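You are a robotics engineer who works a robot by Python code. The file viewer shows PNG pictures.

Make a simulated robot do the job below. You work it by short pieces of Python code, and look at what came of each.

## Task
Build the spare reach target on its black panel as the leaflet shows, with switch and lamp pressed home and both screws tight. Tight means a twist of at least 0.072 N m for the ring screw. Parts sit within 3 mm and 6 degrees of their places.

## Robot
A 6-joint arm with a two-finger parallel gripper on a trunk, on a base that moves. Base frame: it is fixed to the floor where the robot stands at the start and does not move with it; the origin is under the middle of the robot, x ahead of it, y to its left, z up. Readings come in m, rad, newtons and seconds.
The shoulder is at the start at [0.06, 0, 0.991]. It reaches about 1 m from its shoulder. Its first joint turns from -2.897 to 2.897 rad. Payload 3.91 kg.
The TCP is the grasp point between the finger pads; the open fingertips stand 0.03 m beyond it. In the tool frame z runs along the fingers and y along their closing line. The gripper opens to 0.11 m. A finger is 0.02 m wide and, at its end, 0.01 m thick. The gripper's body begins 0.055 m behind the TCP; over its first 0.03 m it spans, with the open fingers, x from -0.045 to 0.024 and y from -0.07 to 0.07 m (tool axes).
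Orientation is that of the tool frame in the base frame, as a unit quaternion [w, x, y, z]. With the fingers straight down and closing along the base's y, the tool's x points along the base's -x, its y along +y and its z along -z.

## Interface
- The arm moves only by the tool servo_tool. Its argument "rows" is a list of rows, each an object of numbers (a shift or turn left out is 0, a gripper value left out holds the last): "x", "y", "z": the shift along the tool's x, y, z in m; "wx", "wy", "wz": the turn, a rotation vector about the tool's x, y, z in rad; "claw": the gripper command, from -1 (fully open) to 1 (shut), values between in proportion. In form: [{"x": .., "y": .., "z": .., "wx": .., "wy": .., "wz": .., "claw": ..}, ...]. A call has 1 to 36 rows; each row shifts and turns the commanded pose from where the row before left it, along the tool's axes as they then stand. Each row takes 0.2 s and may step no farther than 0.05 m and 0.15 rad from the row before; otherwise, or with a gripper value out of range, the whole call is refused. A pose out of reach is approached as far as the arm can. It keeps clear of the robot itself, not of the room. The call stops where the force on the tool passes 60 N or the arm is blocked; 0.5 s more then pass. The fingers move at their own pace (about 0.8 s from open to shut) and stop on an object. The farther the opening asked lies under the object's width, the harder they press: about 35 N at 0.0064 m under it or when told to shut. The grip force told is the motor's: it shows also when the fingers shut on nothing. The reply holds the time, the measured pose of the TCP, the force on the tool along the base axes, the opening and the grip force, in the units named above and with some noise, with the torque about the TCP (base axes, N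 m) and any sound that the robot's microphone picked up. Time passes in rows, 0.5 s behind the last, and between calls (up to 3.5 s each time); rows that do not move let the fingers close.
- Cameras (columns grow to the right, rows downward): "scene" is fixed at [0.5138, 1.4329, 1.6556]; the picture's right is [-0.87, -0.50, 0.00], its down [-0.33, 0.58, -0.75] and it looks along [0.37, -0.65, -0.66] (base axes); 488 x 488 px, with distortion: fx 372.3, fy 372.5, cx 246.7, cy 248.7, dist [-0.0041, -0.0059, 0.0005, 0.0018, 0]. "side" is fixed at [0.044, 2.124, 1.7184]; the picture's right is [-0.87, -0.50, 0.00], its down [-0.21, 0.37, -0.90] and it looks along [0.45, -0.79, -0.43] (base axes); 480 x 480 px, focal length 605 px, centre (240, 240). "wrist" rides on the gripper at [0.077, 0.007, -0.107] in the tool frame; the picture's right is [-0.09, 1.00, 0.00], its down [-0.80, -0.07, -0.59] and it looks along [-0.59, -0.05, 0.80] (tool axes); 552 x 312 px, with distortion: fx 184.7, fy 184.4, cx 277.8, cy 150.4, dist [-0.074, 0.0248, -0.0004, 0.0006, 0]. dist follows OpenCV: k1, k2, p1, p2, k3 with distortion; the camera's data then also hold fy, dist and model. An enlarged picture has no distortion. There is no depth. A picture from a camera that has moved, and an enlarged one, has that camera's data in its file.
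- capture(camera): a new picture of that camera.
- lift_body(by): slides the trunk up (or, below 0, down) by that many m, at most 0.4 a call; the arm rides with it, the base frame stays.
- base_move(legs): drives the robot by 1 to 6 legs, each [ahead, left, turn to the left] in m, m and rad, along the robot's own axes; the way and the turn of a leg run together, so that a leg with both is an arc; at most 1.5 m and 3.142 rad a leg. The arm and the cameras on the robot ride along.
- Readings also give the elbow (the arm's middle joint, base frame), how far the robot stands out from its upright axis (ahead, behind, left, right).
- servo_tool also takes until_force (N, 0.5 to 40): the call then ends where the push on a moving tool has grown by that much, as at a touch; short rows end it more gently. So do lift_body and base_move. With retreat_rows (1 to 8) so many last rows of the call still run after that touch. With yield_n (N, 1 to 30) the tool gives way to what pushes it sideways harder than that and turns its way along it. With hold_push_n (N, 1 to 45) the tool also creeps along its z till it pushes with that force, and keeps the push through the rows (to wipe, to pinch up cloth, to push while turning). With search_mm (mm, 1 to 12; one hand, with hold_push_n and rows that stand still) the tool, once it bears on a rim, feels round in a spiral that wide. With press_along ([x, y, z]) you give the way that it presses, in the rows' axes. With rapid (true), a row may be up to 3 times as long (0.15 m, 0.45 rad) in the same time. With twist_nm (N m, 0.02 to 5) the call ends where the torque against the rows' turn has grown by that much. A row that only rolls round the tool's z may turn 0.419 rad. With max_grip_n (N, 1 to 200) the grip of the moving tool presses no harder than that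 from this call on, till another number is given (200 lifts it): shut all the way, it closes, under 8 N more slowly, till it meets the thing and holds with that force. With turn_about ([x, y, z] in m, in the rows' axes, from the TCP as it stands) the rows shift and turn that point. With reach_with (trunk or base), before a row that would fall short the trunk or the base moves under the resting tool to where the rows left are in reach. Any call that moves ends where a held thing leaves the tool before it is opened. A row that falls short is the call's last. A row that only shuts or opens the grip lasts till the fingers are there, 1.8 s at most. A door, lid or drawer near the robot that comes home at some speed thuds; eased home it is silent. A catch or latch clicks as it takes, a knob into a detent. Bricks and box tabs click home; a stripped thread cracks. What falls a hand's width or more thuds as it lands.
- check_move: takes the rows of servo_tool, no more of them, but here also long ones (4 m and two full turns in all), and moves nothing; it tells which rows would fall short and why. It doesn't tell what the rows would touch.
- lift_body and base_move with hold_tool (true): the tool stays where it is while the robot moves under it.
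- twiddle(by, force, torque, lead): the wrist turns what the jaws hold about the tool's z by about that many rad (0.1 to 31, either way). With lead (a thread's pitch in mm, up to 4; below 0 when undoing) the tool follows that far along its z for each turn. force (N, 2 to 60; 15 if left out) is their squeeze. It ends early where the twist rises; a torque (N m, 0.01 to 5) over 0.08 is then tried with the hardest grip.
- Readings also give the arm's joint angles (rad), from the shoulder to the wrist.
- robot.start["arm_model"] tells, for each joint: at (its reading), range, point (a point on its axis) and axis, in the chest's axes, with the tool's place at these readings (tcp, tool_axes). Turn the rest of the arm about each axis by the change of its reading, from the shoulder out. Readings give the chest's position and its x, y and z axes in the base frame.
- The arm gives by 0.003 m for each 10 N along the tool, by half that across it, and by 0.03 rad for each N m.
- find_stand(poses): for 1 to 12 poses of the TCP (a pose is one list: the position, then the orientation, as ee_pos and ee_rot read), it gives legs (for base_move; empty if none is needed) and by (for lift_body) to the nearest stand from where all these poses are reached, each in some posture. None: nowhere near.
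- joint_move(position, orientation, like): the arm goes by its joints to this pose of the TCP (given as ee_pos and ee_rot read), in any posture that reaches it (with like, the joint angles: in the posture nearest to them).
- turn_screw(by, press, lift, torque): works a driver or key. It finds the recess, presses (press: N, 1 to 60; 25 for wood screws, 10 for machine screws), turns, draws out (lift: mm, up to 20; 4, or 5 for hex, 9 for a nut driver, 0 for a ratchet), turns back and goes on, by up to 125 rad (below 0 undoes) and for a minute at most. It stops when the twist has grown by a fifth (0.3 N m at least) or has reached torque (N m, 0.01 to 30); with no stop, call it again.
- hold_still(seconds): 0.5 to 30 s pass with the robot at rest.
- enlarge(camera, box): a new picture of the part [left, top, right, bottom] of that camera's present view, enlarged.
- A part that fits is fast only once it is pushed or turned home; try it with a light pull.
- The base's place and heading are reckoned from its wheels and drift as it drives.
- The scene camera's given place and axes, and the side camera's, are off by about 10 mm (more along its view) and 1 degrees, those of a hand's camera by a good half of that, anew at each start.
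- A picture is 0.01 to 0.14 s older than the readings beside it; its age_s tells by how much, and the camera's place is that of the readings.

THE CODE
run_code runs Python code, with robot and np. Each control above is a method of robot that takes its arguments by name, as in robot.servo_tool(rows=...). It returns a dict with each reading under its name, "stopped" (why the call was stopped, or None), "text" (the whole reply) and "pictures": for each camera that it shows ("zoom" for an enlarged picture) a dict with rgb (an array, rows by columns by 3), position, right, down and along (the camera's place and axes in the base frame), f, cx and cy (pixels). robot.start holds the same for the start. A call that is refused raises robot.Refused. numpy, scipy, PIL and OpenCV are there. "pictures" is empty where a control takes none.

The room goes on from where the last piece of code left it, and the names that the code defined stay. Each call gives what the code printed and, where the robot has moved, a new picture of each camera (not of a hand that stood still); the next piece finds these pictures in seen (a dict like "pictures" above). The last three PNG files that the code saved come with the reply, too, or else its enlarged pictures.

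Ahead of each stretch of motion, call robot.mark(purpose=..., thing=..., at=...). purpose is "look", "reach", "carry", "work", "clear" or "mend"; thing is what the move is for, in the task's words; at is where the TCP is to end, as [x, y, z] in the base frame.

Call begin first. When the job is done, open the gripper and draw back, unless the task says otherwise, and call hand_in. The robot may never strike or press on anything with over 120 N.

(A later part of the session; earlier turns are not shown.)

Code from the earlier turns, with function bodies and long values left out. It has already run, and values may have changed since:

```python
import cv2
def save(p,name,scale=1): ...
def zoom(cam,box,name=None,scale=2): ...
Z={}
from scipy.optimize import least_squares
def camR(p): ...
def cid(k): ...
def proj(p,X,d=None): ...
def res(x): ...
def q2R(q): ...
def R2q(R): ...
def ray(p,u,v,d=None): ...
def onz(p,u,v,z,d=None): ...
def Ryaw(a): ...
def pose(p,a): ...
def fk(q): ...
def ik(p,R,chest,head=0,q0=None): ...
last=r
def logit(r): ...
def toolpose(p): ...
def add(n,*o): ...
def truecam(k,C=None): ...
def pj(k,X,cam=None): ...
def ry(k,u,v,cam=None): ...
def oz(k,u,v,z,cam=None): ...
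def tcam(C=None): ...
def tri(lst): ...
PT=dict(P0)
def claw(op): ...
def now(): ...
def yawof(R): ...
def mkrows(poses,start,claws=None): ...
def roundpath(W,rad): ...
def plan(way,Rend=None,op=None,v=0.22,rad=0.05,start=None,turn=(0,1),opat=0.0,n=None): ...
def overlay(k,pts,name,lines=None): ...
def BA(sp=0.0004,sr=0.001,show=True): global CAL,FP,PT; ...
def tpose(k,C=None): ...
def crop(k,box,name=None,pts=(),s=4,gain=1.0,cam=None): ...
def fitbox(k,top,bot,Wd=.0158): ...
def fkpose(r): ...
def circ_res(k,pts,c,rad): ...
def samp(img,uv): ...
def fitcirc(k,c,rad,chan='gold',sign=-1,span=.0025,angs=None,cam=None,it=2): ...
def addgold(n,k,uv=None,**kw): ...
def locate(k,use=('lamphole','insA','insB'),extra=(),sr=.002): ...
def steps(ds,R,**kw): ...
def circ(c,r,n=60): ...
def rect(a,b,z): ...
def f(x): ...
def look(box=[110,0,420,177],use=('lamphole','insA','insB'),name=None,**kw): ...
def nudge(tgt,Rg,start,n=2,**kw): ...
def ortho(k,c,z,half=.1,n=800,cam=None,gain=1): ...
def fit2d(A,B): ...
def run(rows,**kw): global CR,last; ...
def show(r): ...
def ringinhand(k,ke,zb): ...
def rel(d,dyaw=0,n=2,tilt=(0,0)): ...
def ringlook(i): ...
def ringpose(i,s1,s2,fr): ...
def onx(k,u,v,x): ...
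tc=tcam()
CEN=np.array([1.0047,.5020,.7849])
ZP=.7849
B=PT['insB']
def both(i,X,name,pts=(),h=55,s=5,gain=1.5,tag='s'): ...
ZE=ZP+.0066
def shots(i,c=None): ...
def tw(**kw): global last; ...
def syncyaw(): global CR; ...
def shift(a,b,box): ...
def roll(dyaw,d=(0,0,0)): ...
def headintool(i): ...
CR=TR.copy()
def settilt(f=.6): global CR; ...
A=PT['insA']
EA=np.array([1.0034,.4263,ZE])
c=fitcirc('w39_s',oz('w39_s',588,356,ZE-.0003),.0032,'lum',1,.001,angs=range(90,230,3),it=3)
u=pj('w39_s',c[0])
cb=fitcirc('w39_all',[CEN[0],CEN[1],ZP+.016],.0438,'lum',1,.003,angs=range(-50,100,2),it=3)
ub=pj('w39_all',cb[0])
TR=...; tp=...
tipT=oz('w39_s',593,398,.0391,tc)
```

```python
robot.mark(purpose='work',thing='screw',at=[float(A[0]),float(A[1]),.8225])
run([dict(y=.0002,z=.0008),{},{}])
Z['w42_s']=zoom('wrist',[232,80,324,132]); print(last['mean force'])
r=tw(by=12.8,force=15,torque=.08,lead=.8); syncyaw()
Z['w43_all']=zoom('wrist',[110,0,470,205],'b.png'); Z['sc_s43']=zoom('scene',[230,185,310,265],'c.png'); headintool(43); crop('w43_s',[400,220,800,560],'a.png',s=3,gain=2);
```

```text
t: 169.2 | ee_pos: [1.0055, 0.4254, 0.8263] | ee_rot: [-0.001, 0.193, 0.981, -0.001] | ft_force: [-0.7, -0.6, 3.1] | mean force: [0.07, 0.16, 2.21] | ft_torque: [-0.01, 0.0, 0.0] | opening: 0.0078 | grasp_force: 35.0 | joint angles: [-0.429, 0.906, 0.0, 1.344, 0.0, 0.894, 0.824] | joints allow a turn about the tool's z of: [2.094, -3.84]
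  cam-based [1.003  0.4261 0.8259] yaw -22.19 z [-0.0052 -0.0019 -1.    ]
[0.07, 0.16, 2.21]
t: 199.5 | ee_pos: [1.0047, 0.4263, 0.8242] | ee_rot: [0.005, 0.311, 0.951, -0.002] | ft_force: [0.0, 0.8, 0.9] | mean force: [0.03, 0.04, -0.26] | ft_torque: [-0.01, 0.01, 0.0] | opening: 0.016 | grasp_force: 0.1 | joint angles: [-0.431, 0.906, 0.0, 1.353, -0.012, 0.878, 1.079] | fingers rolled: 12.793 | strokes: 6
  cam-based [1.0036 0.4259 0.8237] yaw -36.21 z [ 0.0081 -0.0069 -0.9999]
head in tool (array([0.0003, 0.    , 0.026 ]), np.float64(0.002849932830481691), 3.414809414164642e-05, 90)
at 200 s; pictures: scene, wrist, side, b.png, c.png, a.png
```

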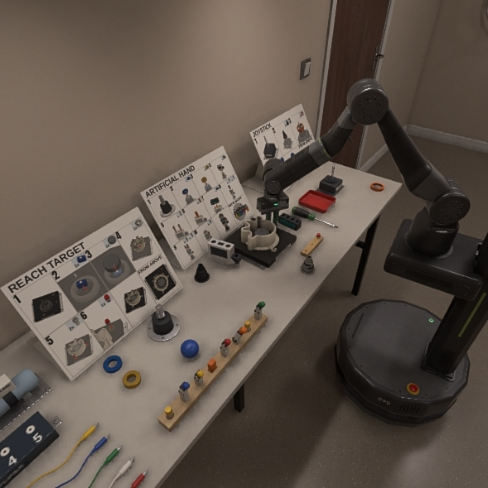

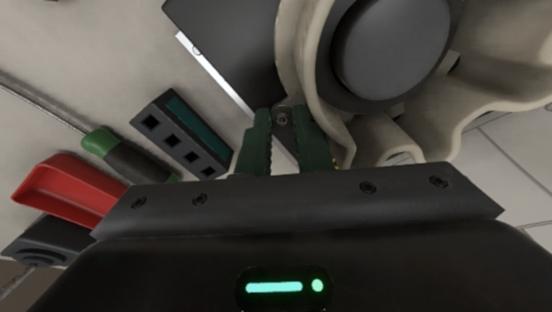

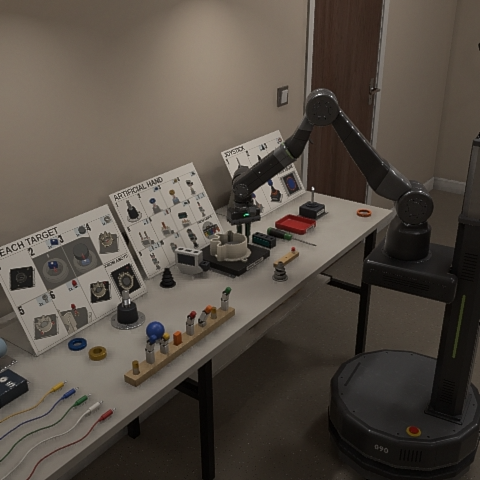

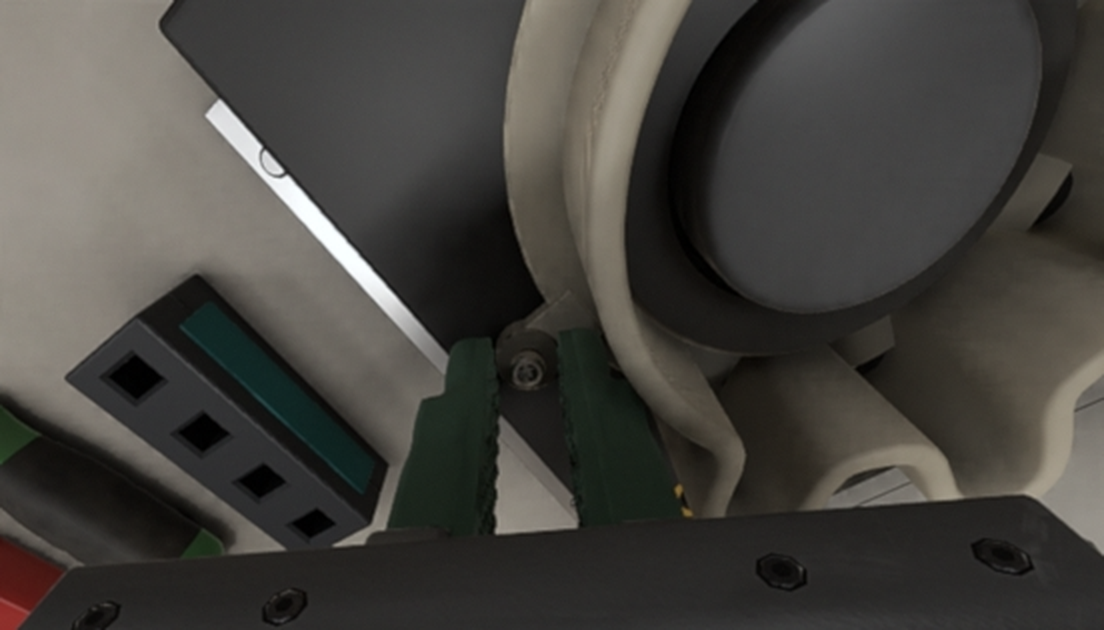

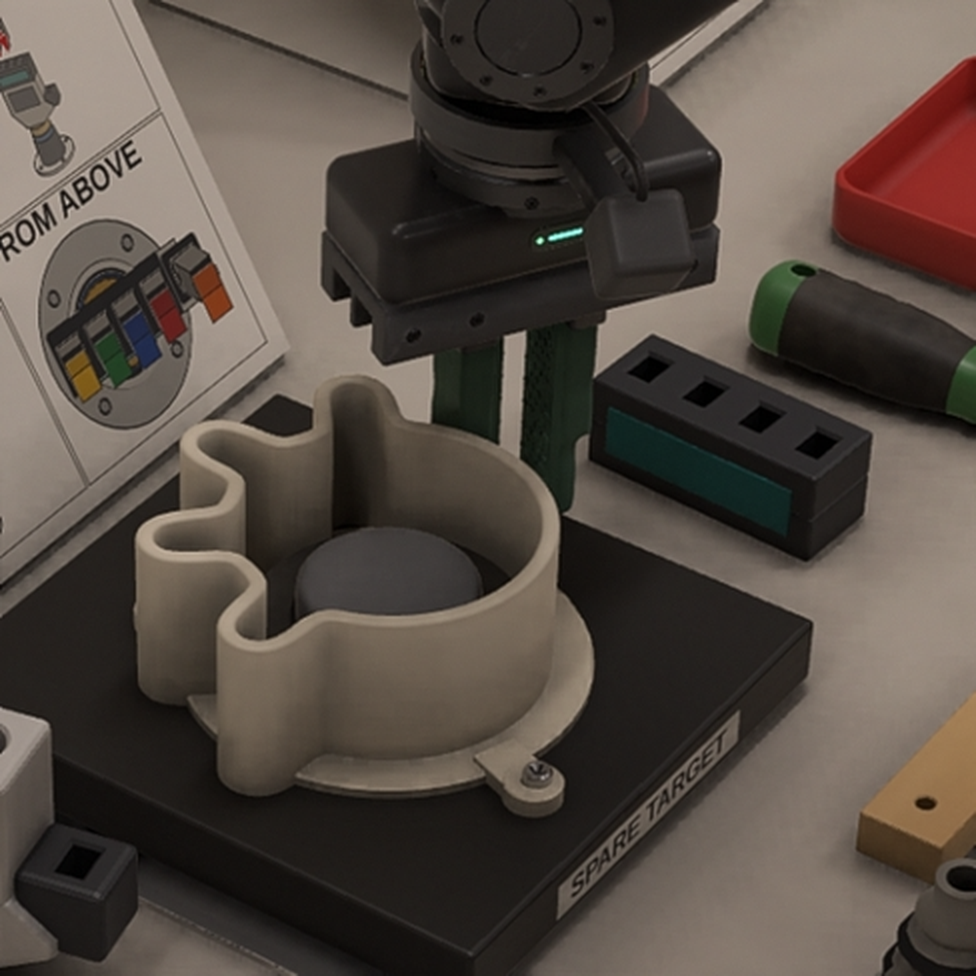

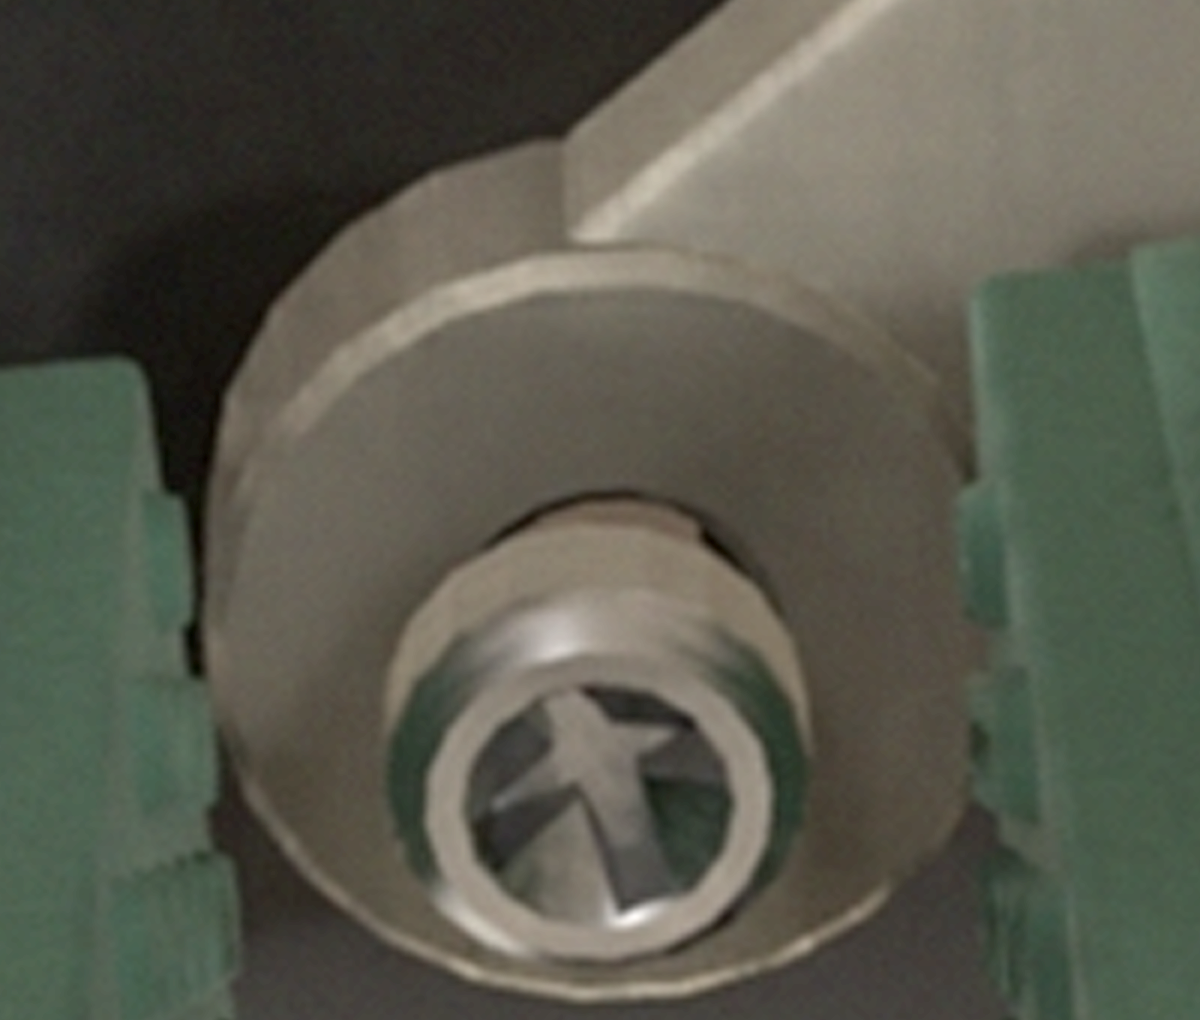

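```python
run(roll(-20-yawof(CR)))
r=tw(by=14.4,force=15,torque=.08,lead=.8); syncyaw()
Z['w44_all']=zoom('wrist',[110,0,470,205],'b.png'); Z['sc_s44']=zoom('scene',[230,185,310,265]); headintool(44); crop('w44_s',[400,220,800,560],'a.png',s=3,gain=2)
def earintool(k):
    out=[]
    for z in(.031,.033,.035):
        c=fitcirc(k,oz(k,604,433,z,tc),.0092,'lum',-1,.0012,angs=list(range(-110,-20,2))+list(range(150,215,2)),it=3,cam=tc); print(k,c)
earintool('w43_s'); earintool('w44_s')
```

```text
t: 200.1 | ee_pos: [1.0046, 0.4264, 0.8244] | ee_rot: [0.004, 0.173, 0.985, -0.002] | ft_force: [0.0, 0.1, 0.0] | ft_torque: [-0.02, 0.01, 0.02] | opening: 0.016 | grasp_force: 0.0 | joint angles: [-0.431, 0.904, 0.0, 1.353, -0.01, 0.878, 0.794] | joints allow a turn about the tool's z of: [2.094, -3.665]
  cam-based [1.0031 0.4265 0.8237] yaw -19.99 z [ 0.0081 -0.0042 -1.    ]
t: 235.5 | ee_pos: [1.0032, 0.4259, 0.8243] | ee_rot: [0.006, -0.452, 0.892, -0.004] | ft_force: [0.8, 0.0, 0.1] | mean force: [-0.04, -0.56, 0.07] | ft_torque: [0.0, 0.01, 0.04] | opening: 0.0157 | grasp_force: 0.1 | joint angles: [-0.433, 0.904, 0.0, 1.356, -0.01, 0.869, -0.49] | fingers rolled: 14.399 | strokes: 7
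  cam-based [1.0025 0.4272 0.8245] yaw 53.63 z [ 0.0118 -0.0031 -0.9999]
head in tool (array([ 0.0009, -0.0002,  0.026 ]), np.float64(0.0028399376213340357), 2.5478247369334437e-05, 90)
w43_s (array([0.0017, 0.0006, 0.031 ]), np.float64(0.008918105524220805), 4.1753867057057505e-05, 78)
w43_s (array([0.0007, 0.0006, 0.033 ]), np.float64(0.009054880658951634), 4.2473382864675197e-05, 78)
w43_s (array([-0.0003,  0.0005,  0.035 ]), np.float64(0.009190847292400226), 4.286195599271462e-05, 78)
w44_s (array([0.0021, 0.0019, 0.031 ]), np.float64(0.010325894062408142), 0.00011730071342840303, 78)
w44_s (array([0.0011, 0.0019, 0.033 ]), np.float64(0.010478321622330424), 0.0001242515402545474, 78)
w44_s (array([-0.0015,  0.0001,  0.035 ]), np.float64(0.009082747680507578), 6.204407325261733e-05, 78)
at 236 s; pictures: scene, wrist, side, b.png, a.png
```

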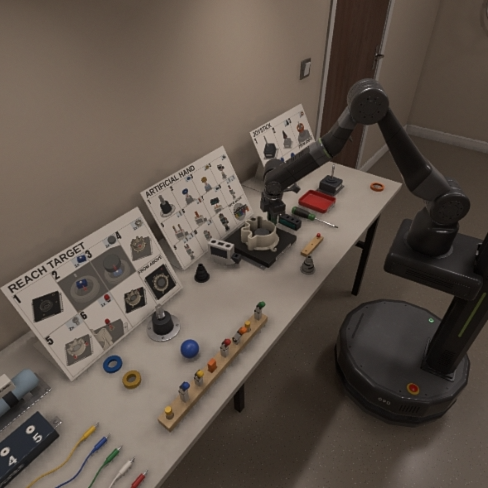

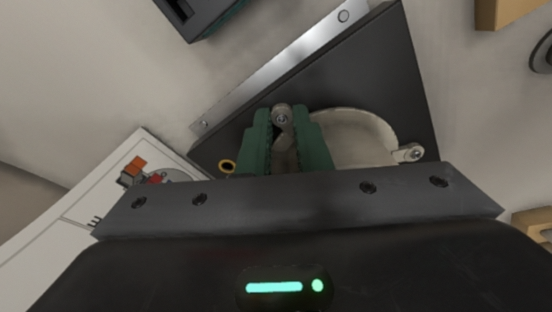

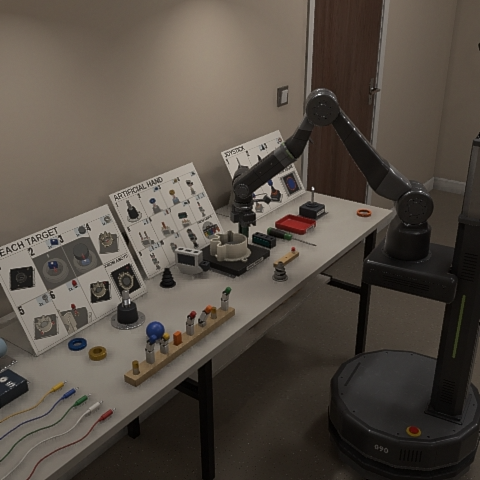

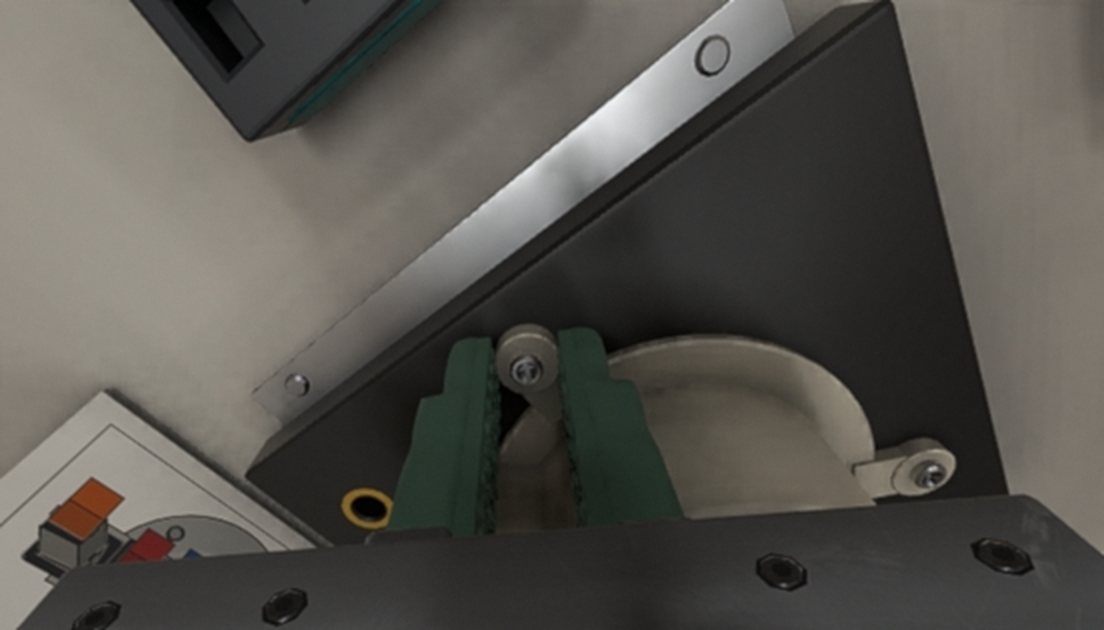

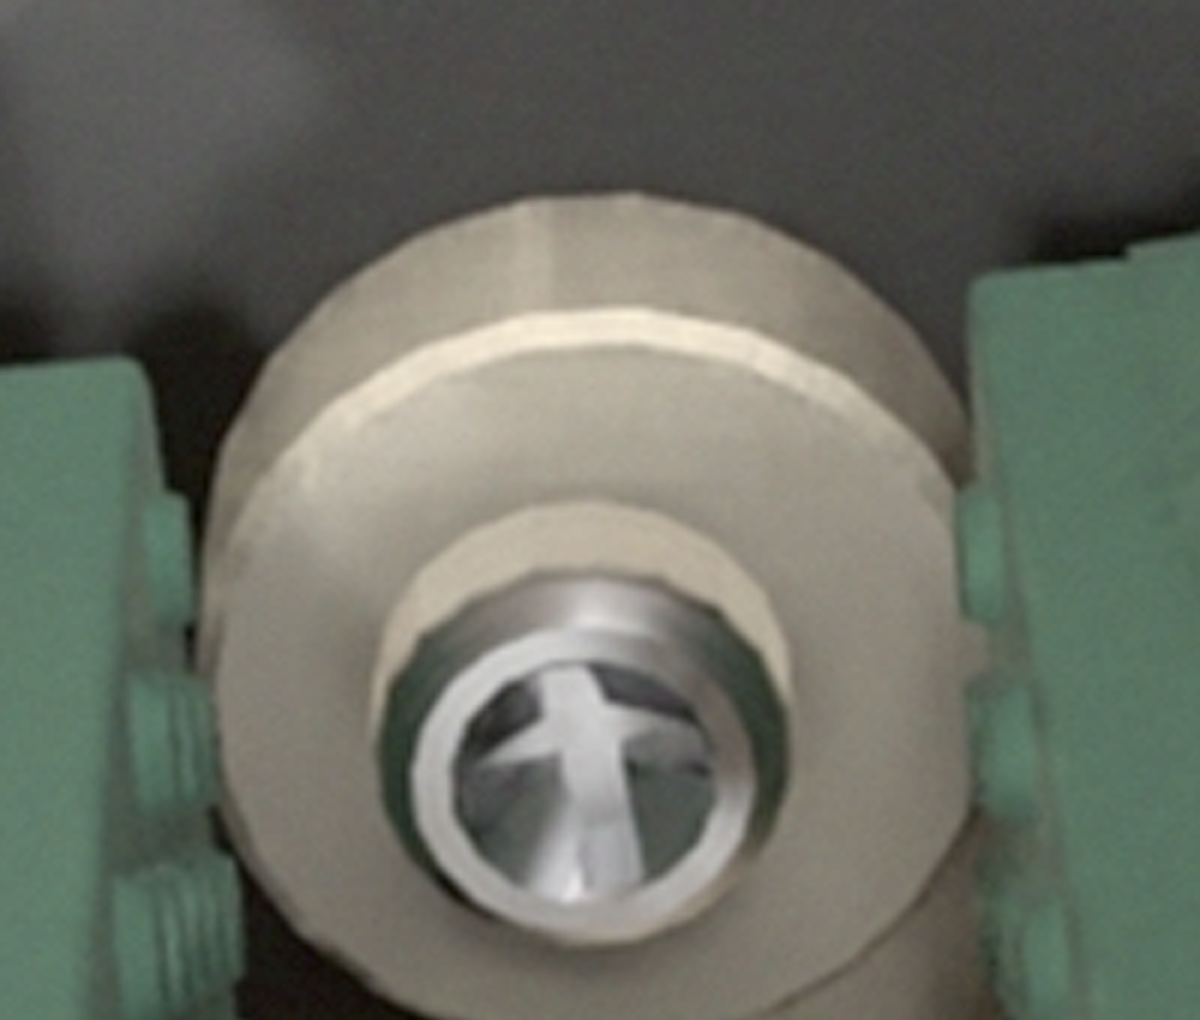

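```python
cl=fitcirc('w44_all',oz('w44_all',369,508,ZP),.0091,span=.002,it=3); print(cl)
ce=fitcirc('w44_s',oz('w44_s',602,448,ZE-.0006),.0095,'lum',-1,.001,angs=range(120,350,2),it=3); print(ce)
tp,TR=locate('w44_all',use=(),extra=[('w44_all',PT['lamphole'],pj('w44_all',cl[0])),('w44_all',PT['boltFR'],(713,56)),('w44_all',B+[0,0,.0106],(933,477))])
c,r_=ry('w44_s',*pj('w44_s',[.0009,-.0002,.026],tc)); t=((A[:2]-c[:2])@r_[:2])/(r_[:2]@r_[:2]); H=c+t*r_; print('head',H,H-A,'in tool',TR.T@(H-tp))
```

```text
(array([1.0836, 0.4348, 0.7849]), np.float64(0.00916512949194776), 0.00020258717129377057, 90)
(array([1.0032, 0.4279, 0.7909]), np.float64(0.009039856302141316), 5.5260263776954824e-05, 115)
located [1.0033 0.4267 0.8232] yaw 53.57 [ 0.0113 -0.0039 -0.9999] tip [1.0037 0.4265 0.7932] res [ 0.8039  0.0446  0.0211 -0.6674 -0.9446  0.6711]
head [1.0035 0.426  0.7964] [-0.0001  0.      0.0115] in tool [ 0.0005 -0.0002  0.0268]
at 236 s; pictures: none, as the robot has not moved
```

```python
settilt(.6)
rows=nudge([0,-.0003,-.0003],Ryaw(np.radians(61)),(np.zeros(3),CR),1)+roll(155-61)
run(rows)
h=headintool(45)
if np.hypot(*h[:2])<.0018:
    r=tw(by=13,force=15,torque=.12,lead=.4); syncyaw()
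    Z['w46_all']=zoom('wrist',[110,0,470,205],'b.png'); Z['sc_s46']=zoom('scene',[230,185,310,265],'c.png'); headintool(46); save(np.hstack([crop('w45_s',[480,250,720,560],s=2,gain=2),crop('w46_s',[480,250,720,560],s=2,gain=2)]),'a.png')
```

```text
t: 237.2 | ee_pos: [1.003, 0.4261, 0.823] | ee_rot: [0.001, 0.977, -0.214, 0.005] | ft_force: [0.0, -0.6, 0.0] | ft_torque: [-0.01, 0.05, 0.03] | opening: 0.0157 | grasp_force: 0.1 | joint angles: [-0.433, 0.904, 0.0, 1.356, -0.009, 0.871, -2.264] | joints allow a turn about the tool's z of: [5.236, -0.698]
  cam-based [1.0045 0.4266 0.823 ] yaw 155.16 z [ 0.0129 -0.004  -0.9999]
head in tool (array([ 0.0006, -0.    ,  0.026 ]), np.float64(0.003055004551978506), 0.00012738622894418778, 90)
t: 255.3 | ee_pos: [1.0034, 0.4268, 0.8251] | ee_rot: [0.002, -0.191, 0.982, -0.006] | ft_force: [0.3, -0.5, -0.5] | mean force: [0.44, -0.32, -0.27] | ft_torque: [0.01, 0.04, 0.01] | opening: 0.0155 | grasp_force: 0.0 | joint angles: [-0.433, 0.906, 0.0, 1.351, -0.012, 0.881, 0.065] | fingers rolled: 5.463 | strokes: 4 | stopped: the twist at the wrist rose to the torque asked for
  cam-based [1.0024 0.4265 0.8237] yaw 21.95 z [ 0.0053 -0.0101 -0.9999]
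head in tool (array([ 0.0007, -0.    ,  0.026 ]), np.float64(0.002812047181794604), 3.010929065858591e-05, 90)
at 255 s; pictures: scene, wrist, side, b.png, c.png, a.png
```

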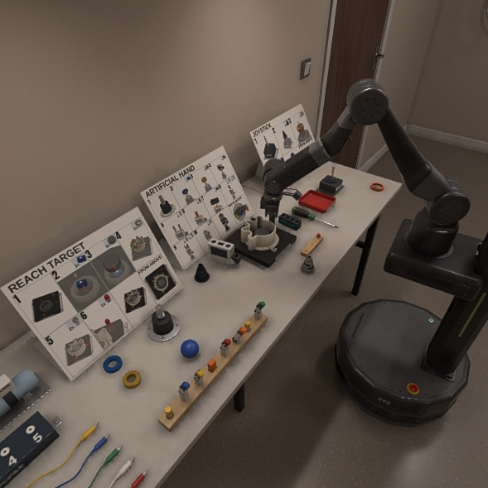

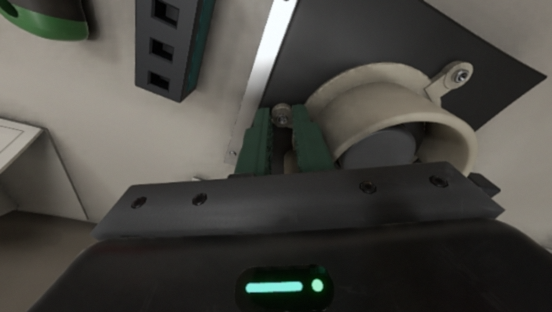

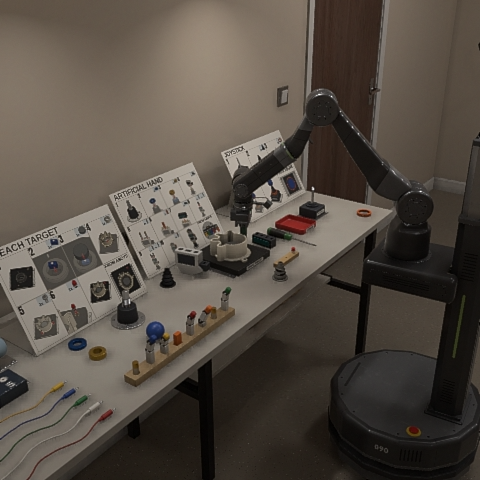

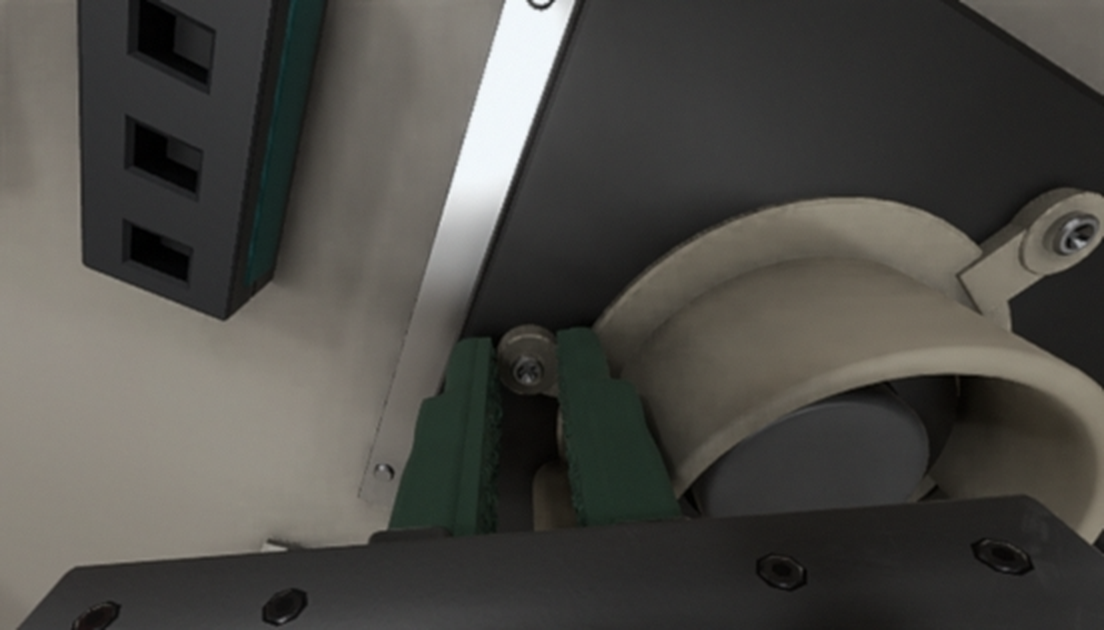

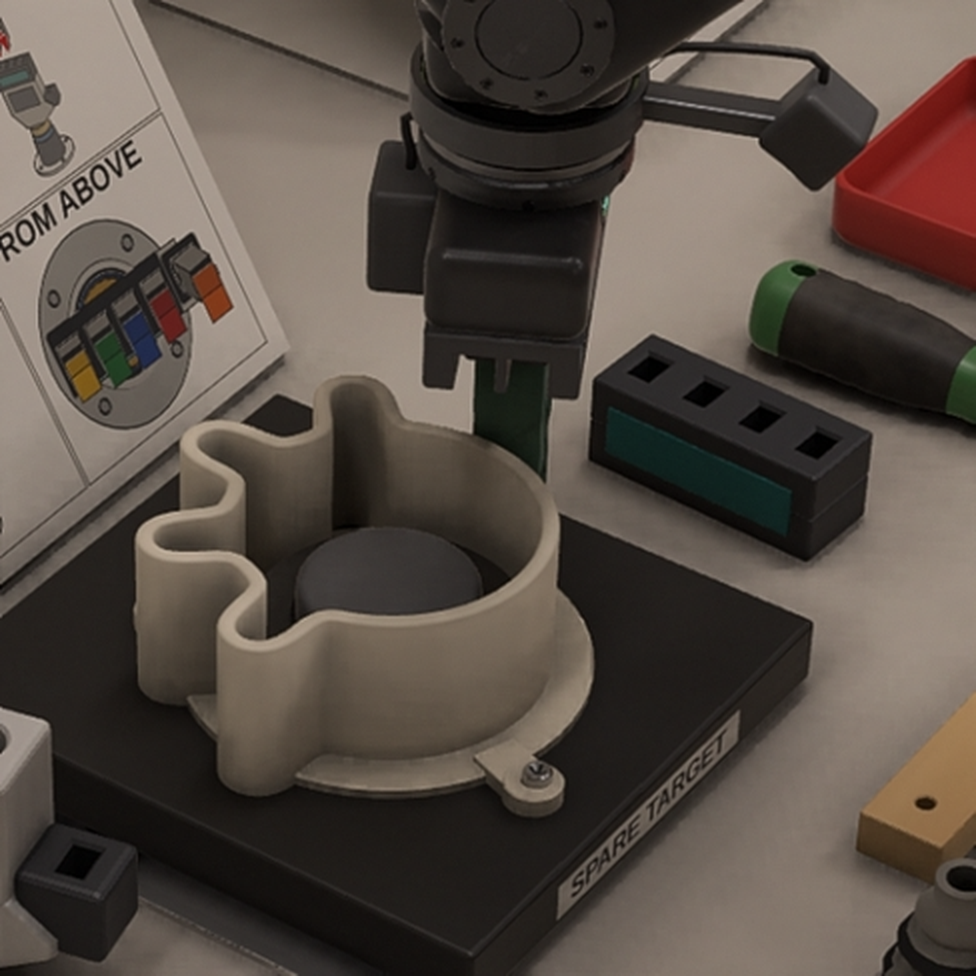

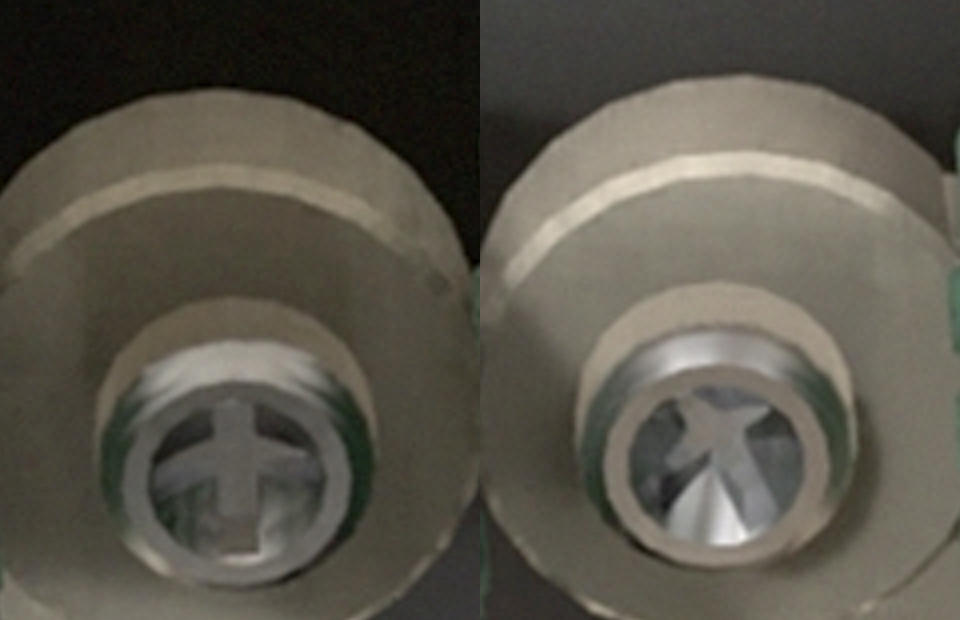

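```python
tp,TR=tpose('w46_s')
c,r_=ry('w46_s',*pj('w46_s',[.0007,0,.026],tc)); t=((A[:2]-c[:2])@r_[:2])/(r_[:2]@r_[:2]); H=c+t*r_; print('head',H-A)
L=2*PT['scr1']-PT['scr2']; print(L)
def lampmodel(x):
    cx,cy,zb0,zb1,zt,rb,rc,rr=x
    cap=np.vstack([circ([cx,cy,zb1],rc,72)]+[circ([cx,cy,zt-rr+rr*np.sin(a)],rc-rr+rr*np.cos(a),72) for a in np.linspace(0,np.pi/2,7)])
    return cap,np.vstack([circ([cx,cy,zb0],rb,72),circ([cx,cy,zb1],rb,72)])
def redmask(k,u,h=90):
    im=cv2.resize(Z[k]['rgb'].astype('f4'),None,fx=2,fy=2,interpolation=cv2.INTER_CUBIC); m=(im[...,0]>2.3*im[...,1]+5)
    ys,xs=np.nonzero(m); ok=(abs(xs-u[0])<h)&(abs(ys-u[1])<h); return np.stack([xs[ok]+.5,ys[ok]+.5],1)
dirs=np.stack([np.cos(np.arange(16)*np.pi/8),np.sin(np.arange(16)*np.pi/8)])
sup={k:(redmask(k,pj(k,L))@dirs).max(0)+.5 for k in['sc_drv','sd_drv','w38_all','w37_all','w23_all','w20_s','w19_s']}
def f(x):
    cap,_=lampmodel([x[0],x[1],0,x[2],x[3],.008,x[4],x[5]]); return np.concatenate([(pj(k,cap)@dirs).max(0)-v for k,v in sup.items()])
s=least_squares(f,[L[0],L[1],.781,.795,.0072,.004],x_scale=.001,loss='soft_l1'); print(s.x,np.abs(s.fun).mean()); LM=s.x
pts=list(circ([LM[0],LM[1],LM[2]],.0083,30))+list(circ([LM[0],LM[1],LM[2]-.0036],.0083,30))
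save(np.hstack([crop('sc_drv',[420,520,510,620],None,pts,s=6),crop('sd_drv',[415,495,505,595],None,pts,s=6)]),'a.png')
```

```text
head [-0.0002  0.0005  0.0097]
[0.8309 0.3765 0.7845]
[0.8312 0.3762 0.7766 0.7943 0.0063 0.0029] 2.0906012511438825
at 255 s; pictures: a.png
```

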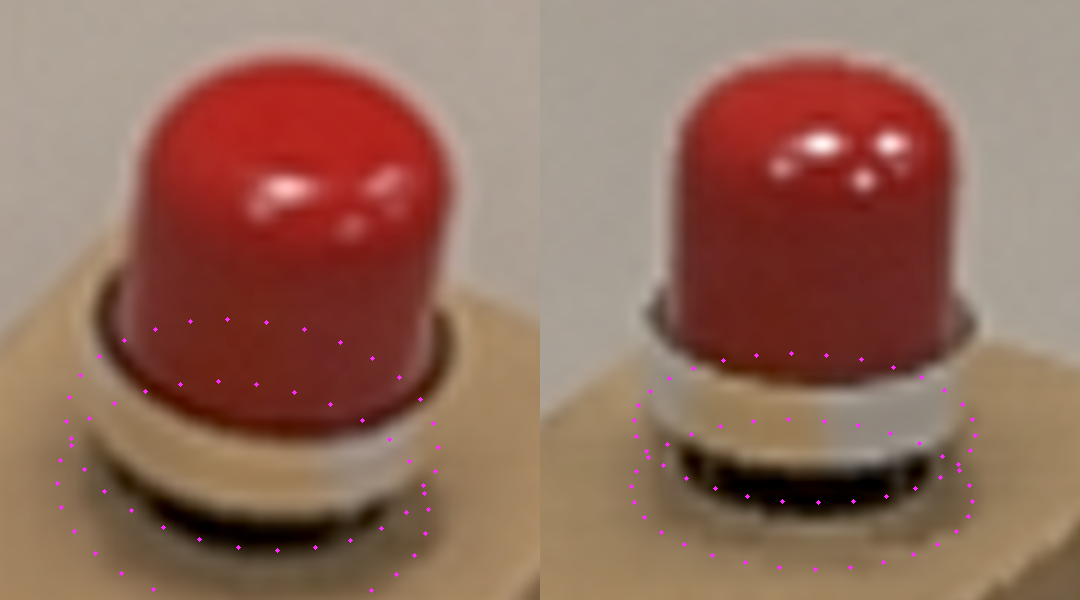

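```python
settilt(.8); tp=np.array([1.0033,.4264,.824])
L=np.array([.8310,.3762,.7955]); tgt=np.array([L[0],L[1],.832])
robot.mark(purpose='reach',thing='lamp',at=[float(L[0]),float(L[1]),.8135])
rows=plan([tp+[0,-.002,.04],tgt+[0,0,.03],tgt],Ryaw(np.radians(0)),op=.028,opat=.4,rad=.022,start=(tp,CR),turn=(.3,.9),v=.18)
run(rows)
Z['w47_s']=zoom('wrist',[232,85,324,137],'a.png'); Z['w47_all']=zoom('wrist',[220,50,440,175],'c.png')
```

```text
t: 257.5 | ee_pos: [0.8304, 0.3772, 0.8324] | ee_rot: [0.004, -0.002, 1.0, 0.001] | ft_force: [0.2, -0.2, -0.7] | ft_torque: [0.0, 0.0, -0.02] | opening: 0.0284 | grasp_force: 0.0 | joint angles: [-0.504, 0.642, 0.0, 1.918, -0.002, 0.572, 0.511] | joints allow a turn about the tool's z of: [2.443, -3.491]
  cam-based [0.8318 0.3765 0.8313] yaw 0.14 z [ 0.006   0.0042 -1.    ]
at 258 s; pictures: scene, wrist, side, a.png, c.png
```

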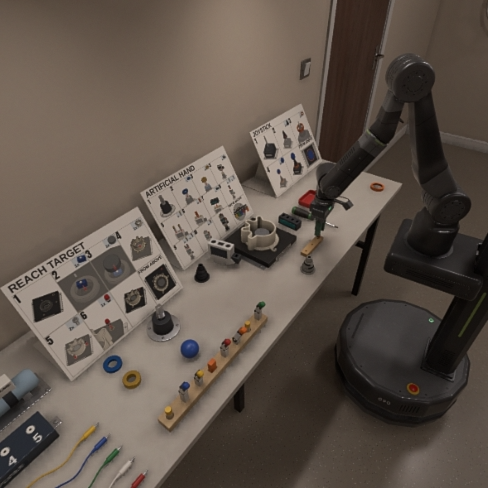

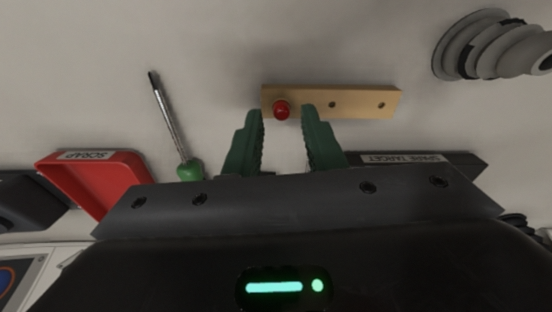

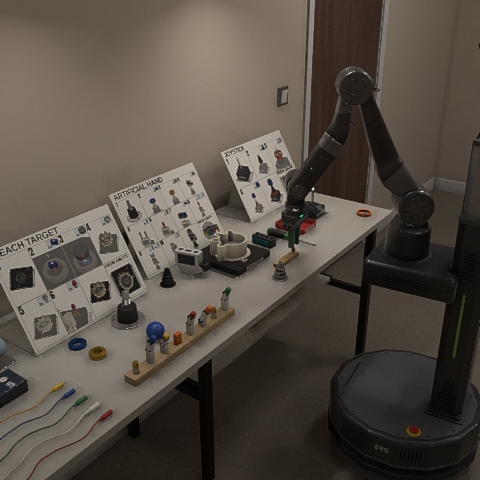

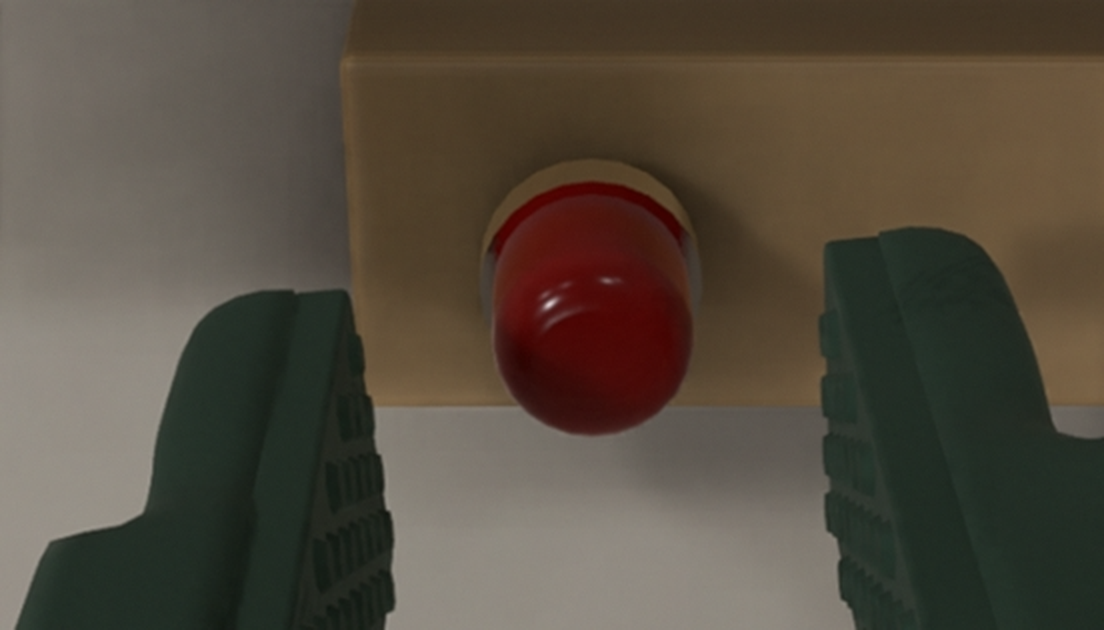

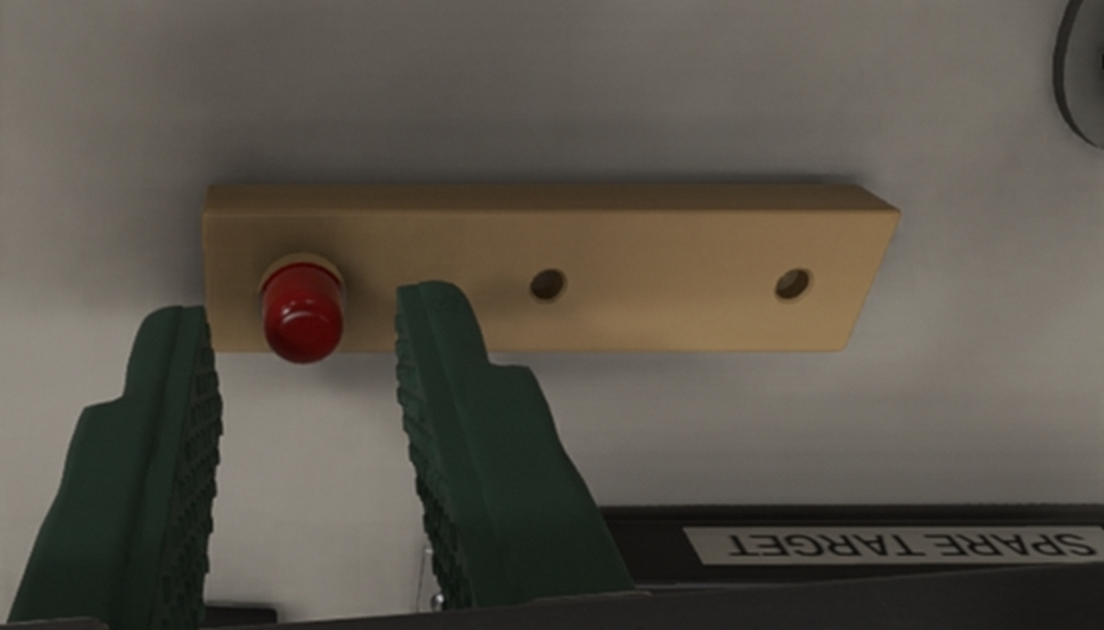

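```python
tp,TR=locate('w47_s',use=(),extra=[('w47_s',PT['stripB'],(339,59)),('w47_all',PT['stripA'],(903,211))])
c=fitcirc('w47_s',[L[0],L[1],.7822],.0082,'red',-1,.0015,angs=range(110,240,2),it=3); print(c)
settilt(.7)
d=np.array([c[0][0],c[0][1],.8140])-tp; print(d)
Rg=Ryaw(0.)
rows=mkrows([(d*[1,1,.25],Rg),(d*[1,1,.6],Rg),(d*[1,1,.87],Rg),(d,Rg)],(np.zeros(3),CR))+[dict(claw=1.0)]
run(rows,max_grip_n=28)
Z['w48_s']=zoom('wrist',[232,95,324,147],'a.png'); Z['w48_all']=zoom('wrist',[220,50,440,175],'c.png'); Z['sd_s48']=zoom('side',[255,205,335,285],'b.png')
```

```text
located [0.831  0.377  0.8296] yaw 0.08 [ 0.0059  0.0041 -1.    ] tip [0.8312 0.3771 0.7996] res [ 0.1046 -0.1402 -0.2195  0.1427]
(array([0.8306, 0.377 , 0.7822]), np.float64(0.007629494869554678), 1.9165821986260982e-05, 65)
[-0.0004  0.0001 -0.0156]
t: 259.8 | ee_pos: [0.8316, 0.3774, 0.8163] | ee_rot: [0.0, 0.001, 1.0, -0.001] | ft_force: [0.4, 0.4, 1.4] | ft_torque: [-0.01, -0.06, 0.0] | opening: 0.0123 | grasp_force: 25.6 | joint angles: [-0.504, 0.686, 0.0, 1.918, -0.003, 0.541, 0.518] | joints allow a turn about the tool's z of: [2.443, -3.491]
  cam-based [0.8312 0.3776 0.8162] yaw -0.15 z [-0.0049 -0.0032 -1.    ]
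at 260 s; pictures: scene, wrist, side, a.png, c.png, b.png
```

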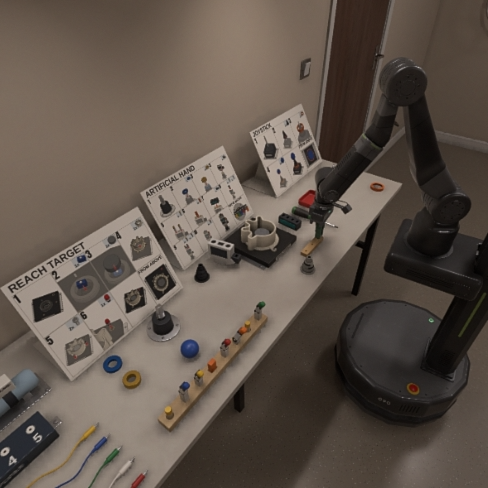

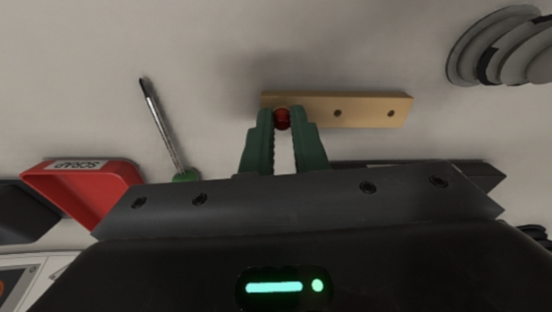

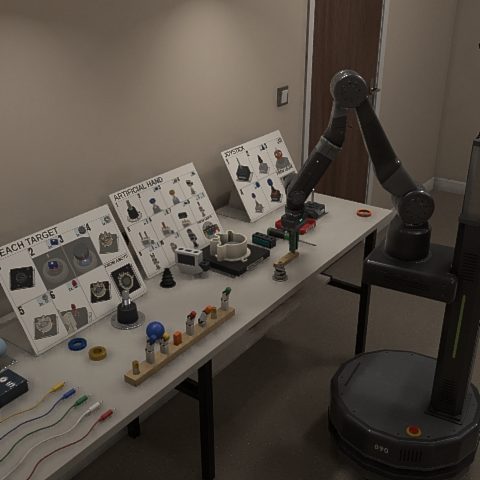

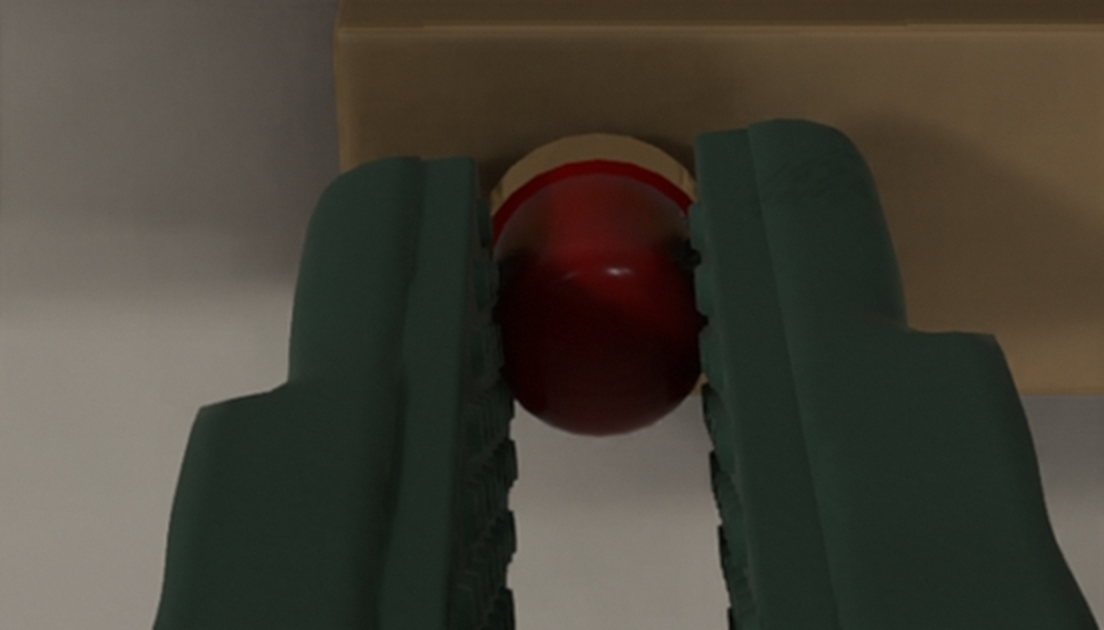

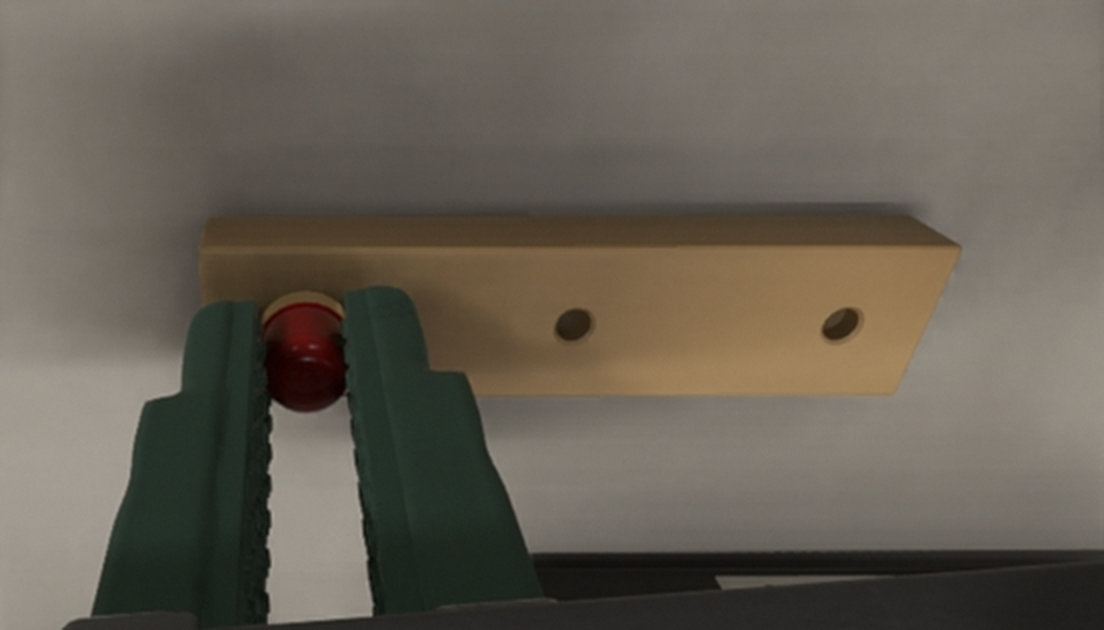

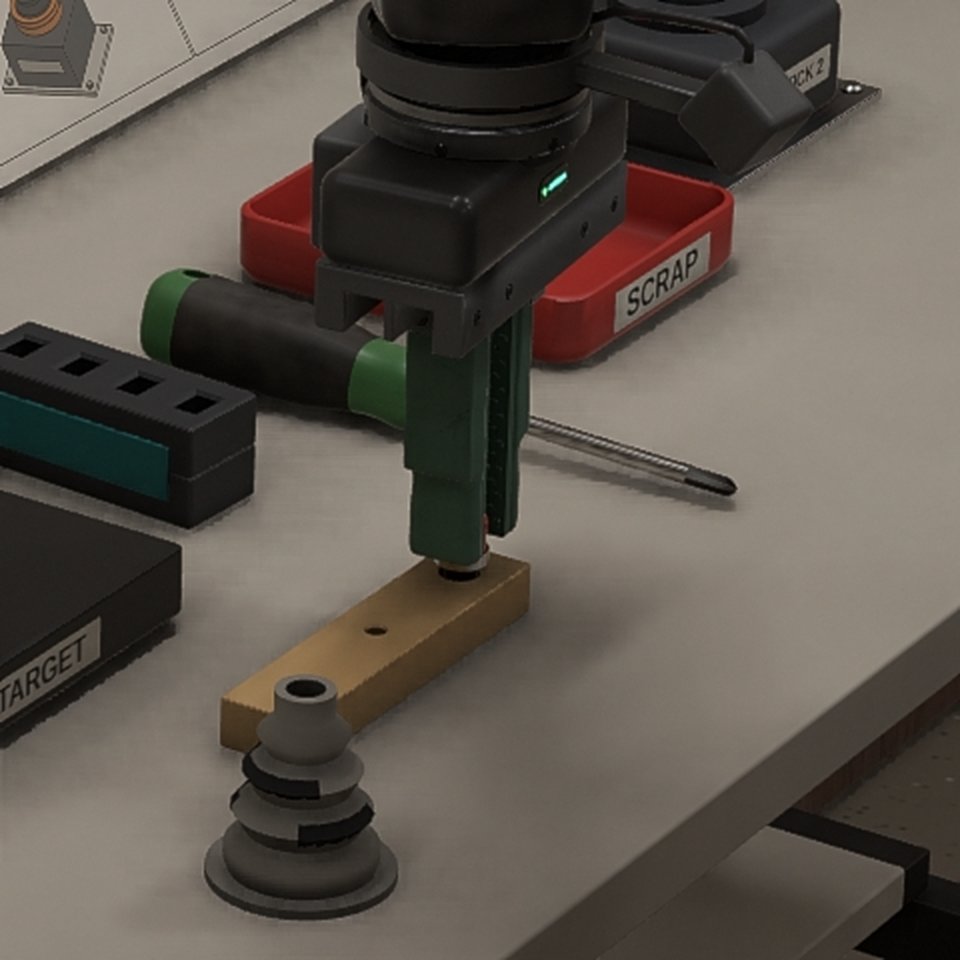

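```python
tp,TR=locate('w48_s',use=(),extra=[('w48_s',PT['stripB'],(333,28)),('w48_all',PT['stripA'],(963,245))])
c=fitcirc('w48_s',[L[0],L[1]+.0005,.7822],.0078,'red',-1,.0015,angs=range(125,225,2),it=3); LT=TR.T@(c[0]-tp); print(c,'bezel top in tool',LT)
LH=PT['lamphole']; tgt=np.array([LH[0],LH[1],.843])
robot.mark(purpose='carry',thing='lamp',at=[float(LH[0]),float(LH[1]),.822])
rows=plan([tp+[0,0,.07],tgt+[-.04,-.035,.05],tgt+[0,0,.035],tgt],Ryaw(np.radians(20)),rad=.03,start=(tp,CR),turn=(.15,.85),v=.2)
print(len(rows),robot.check_move(rows=rows)['text'])
run(rows)
Z['w49_s']=zoom('wrist',[232,80,324,132],'a.png'); Z['w49_all']=zoom('wrist',[190,0,510,182],'c.png'); Z['sc_s49']=zoom('scene',[222,180,302,260],'b.png'); Z['sd_s49']=zoom('side',[190,190,270,270])
```

```text
located [0.8306 0.3766 0.8143] yaw -0.25 [-0.0049 -0.0033 -1.    ] tip [0.8305 0.3765 0.7843] res [ 0.0534 -0.2007 -0.2487  0.3262]
(array([0.8306, 0.3765, 0.7822]), np.float64(0.007758431190803408), 2.3571584913954953e-05, 50) bezel top in tool [-0.0001  0.0001  0.0321]
12 every row is in reach
t: 262.6 | ee_pos: [1.0829, 0.432, 0.8447] | ee_rot: [-0.002, -0.174, 0.985, -0.001] | ft_force: [-0.4, -0.3, -0.3] | ft_torque: [0.02, 0.01, 0.03] | opening: 0.0122 | grasp_force: 25.6 | joint angles: [-0.384, 1.011, 0.0, 1.042, -0.002, 1.091, 0.044] | joints allow a turn about the tool's z of: [2.967, -2.967]
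  cam-based [1.0833 0.4314 0.8448] yaw 19.95 z [-0.0019 -0.0029 -1.    ]
at 263 s; pictures: scene, wrist, side, a.png, c.png, b.png
```

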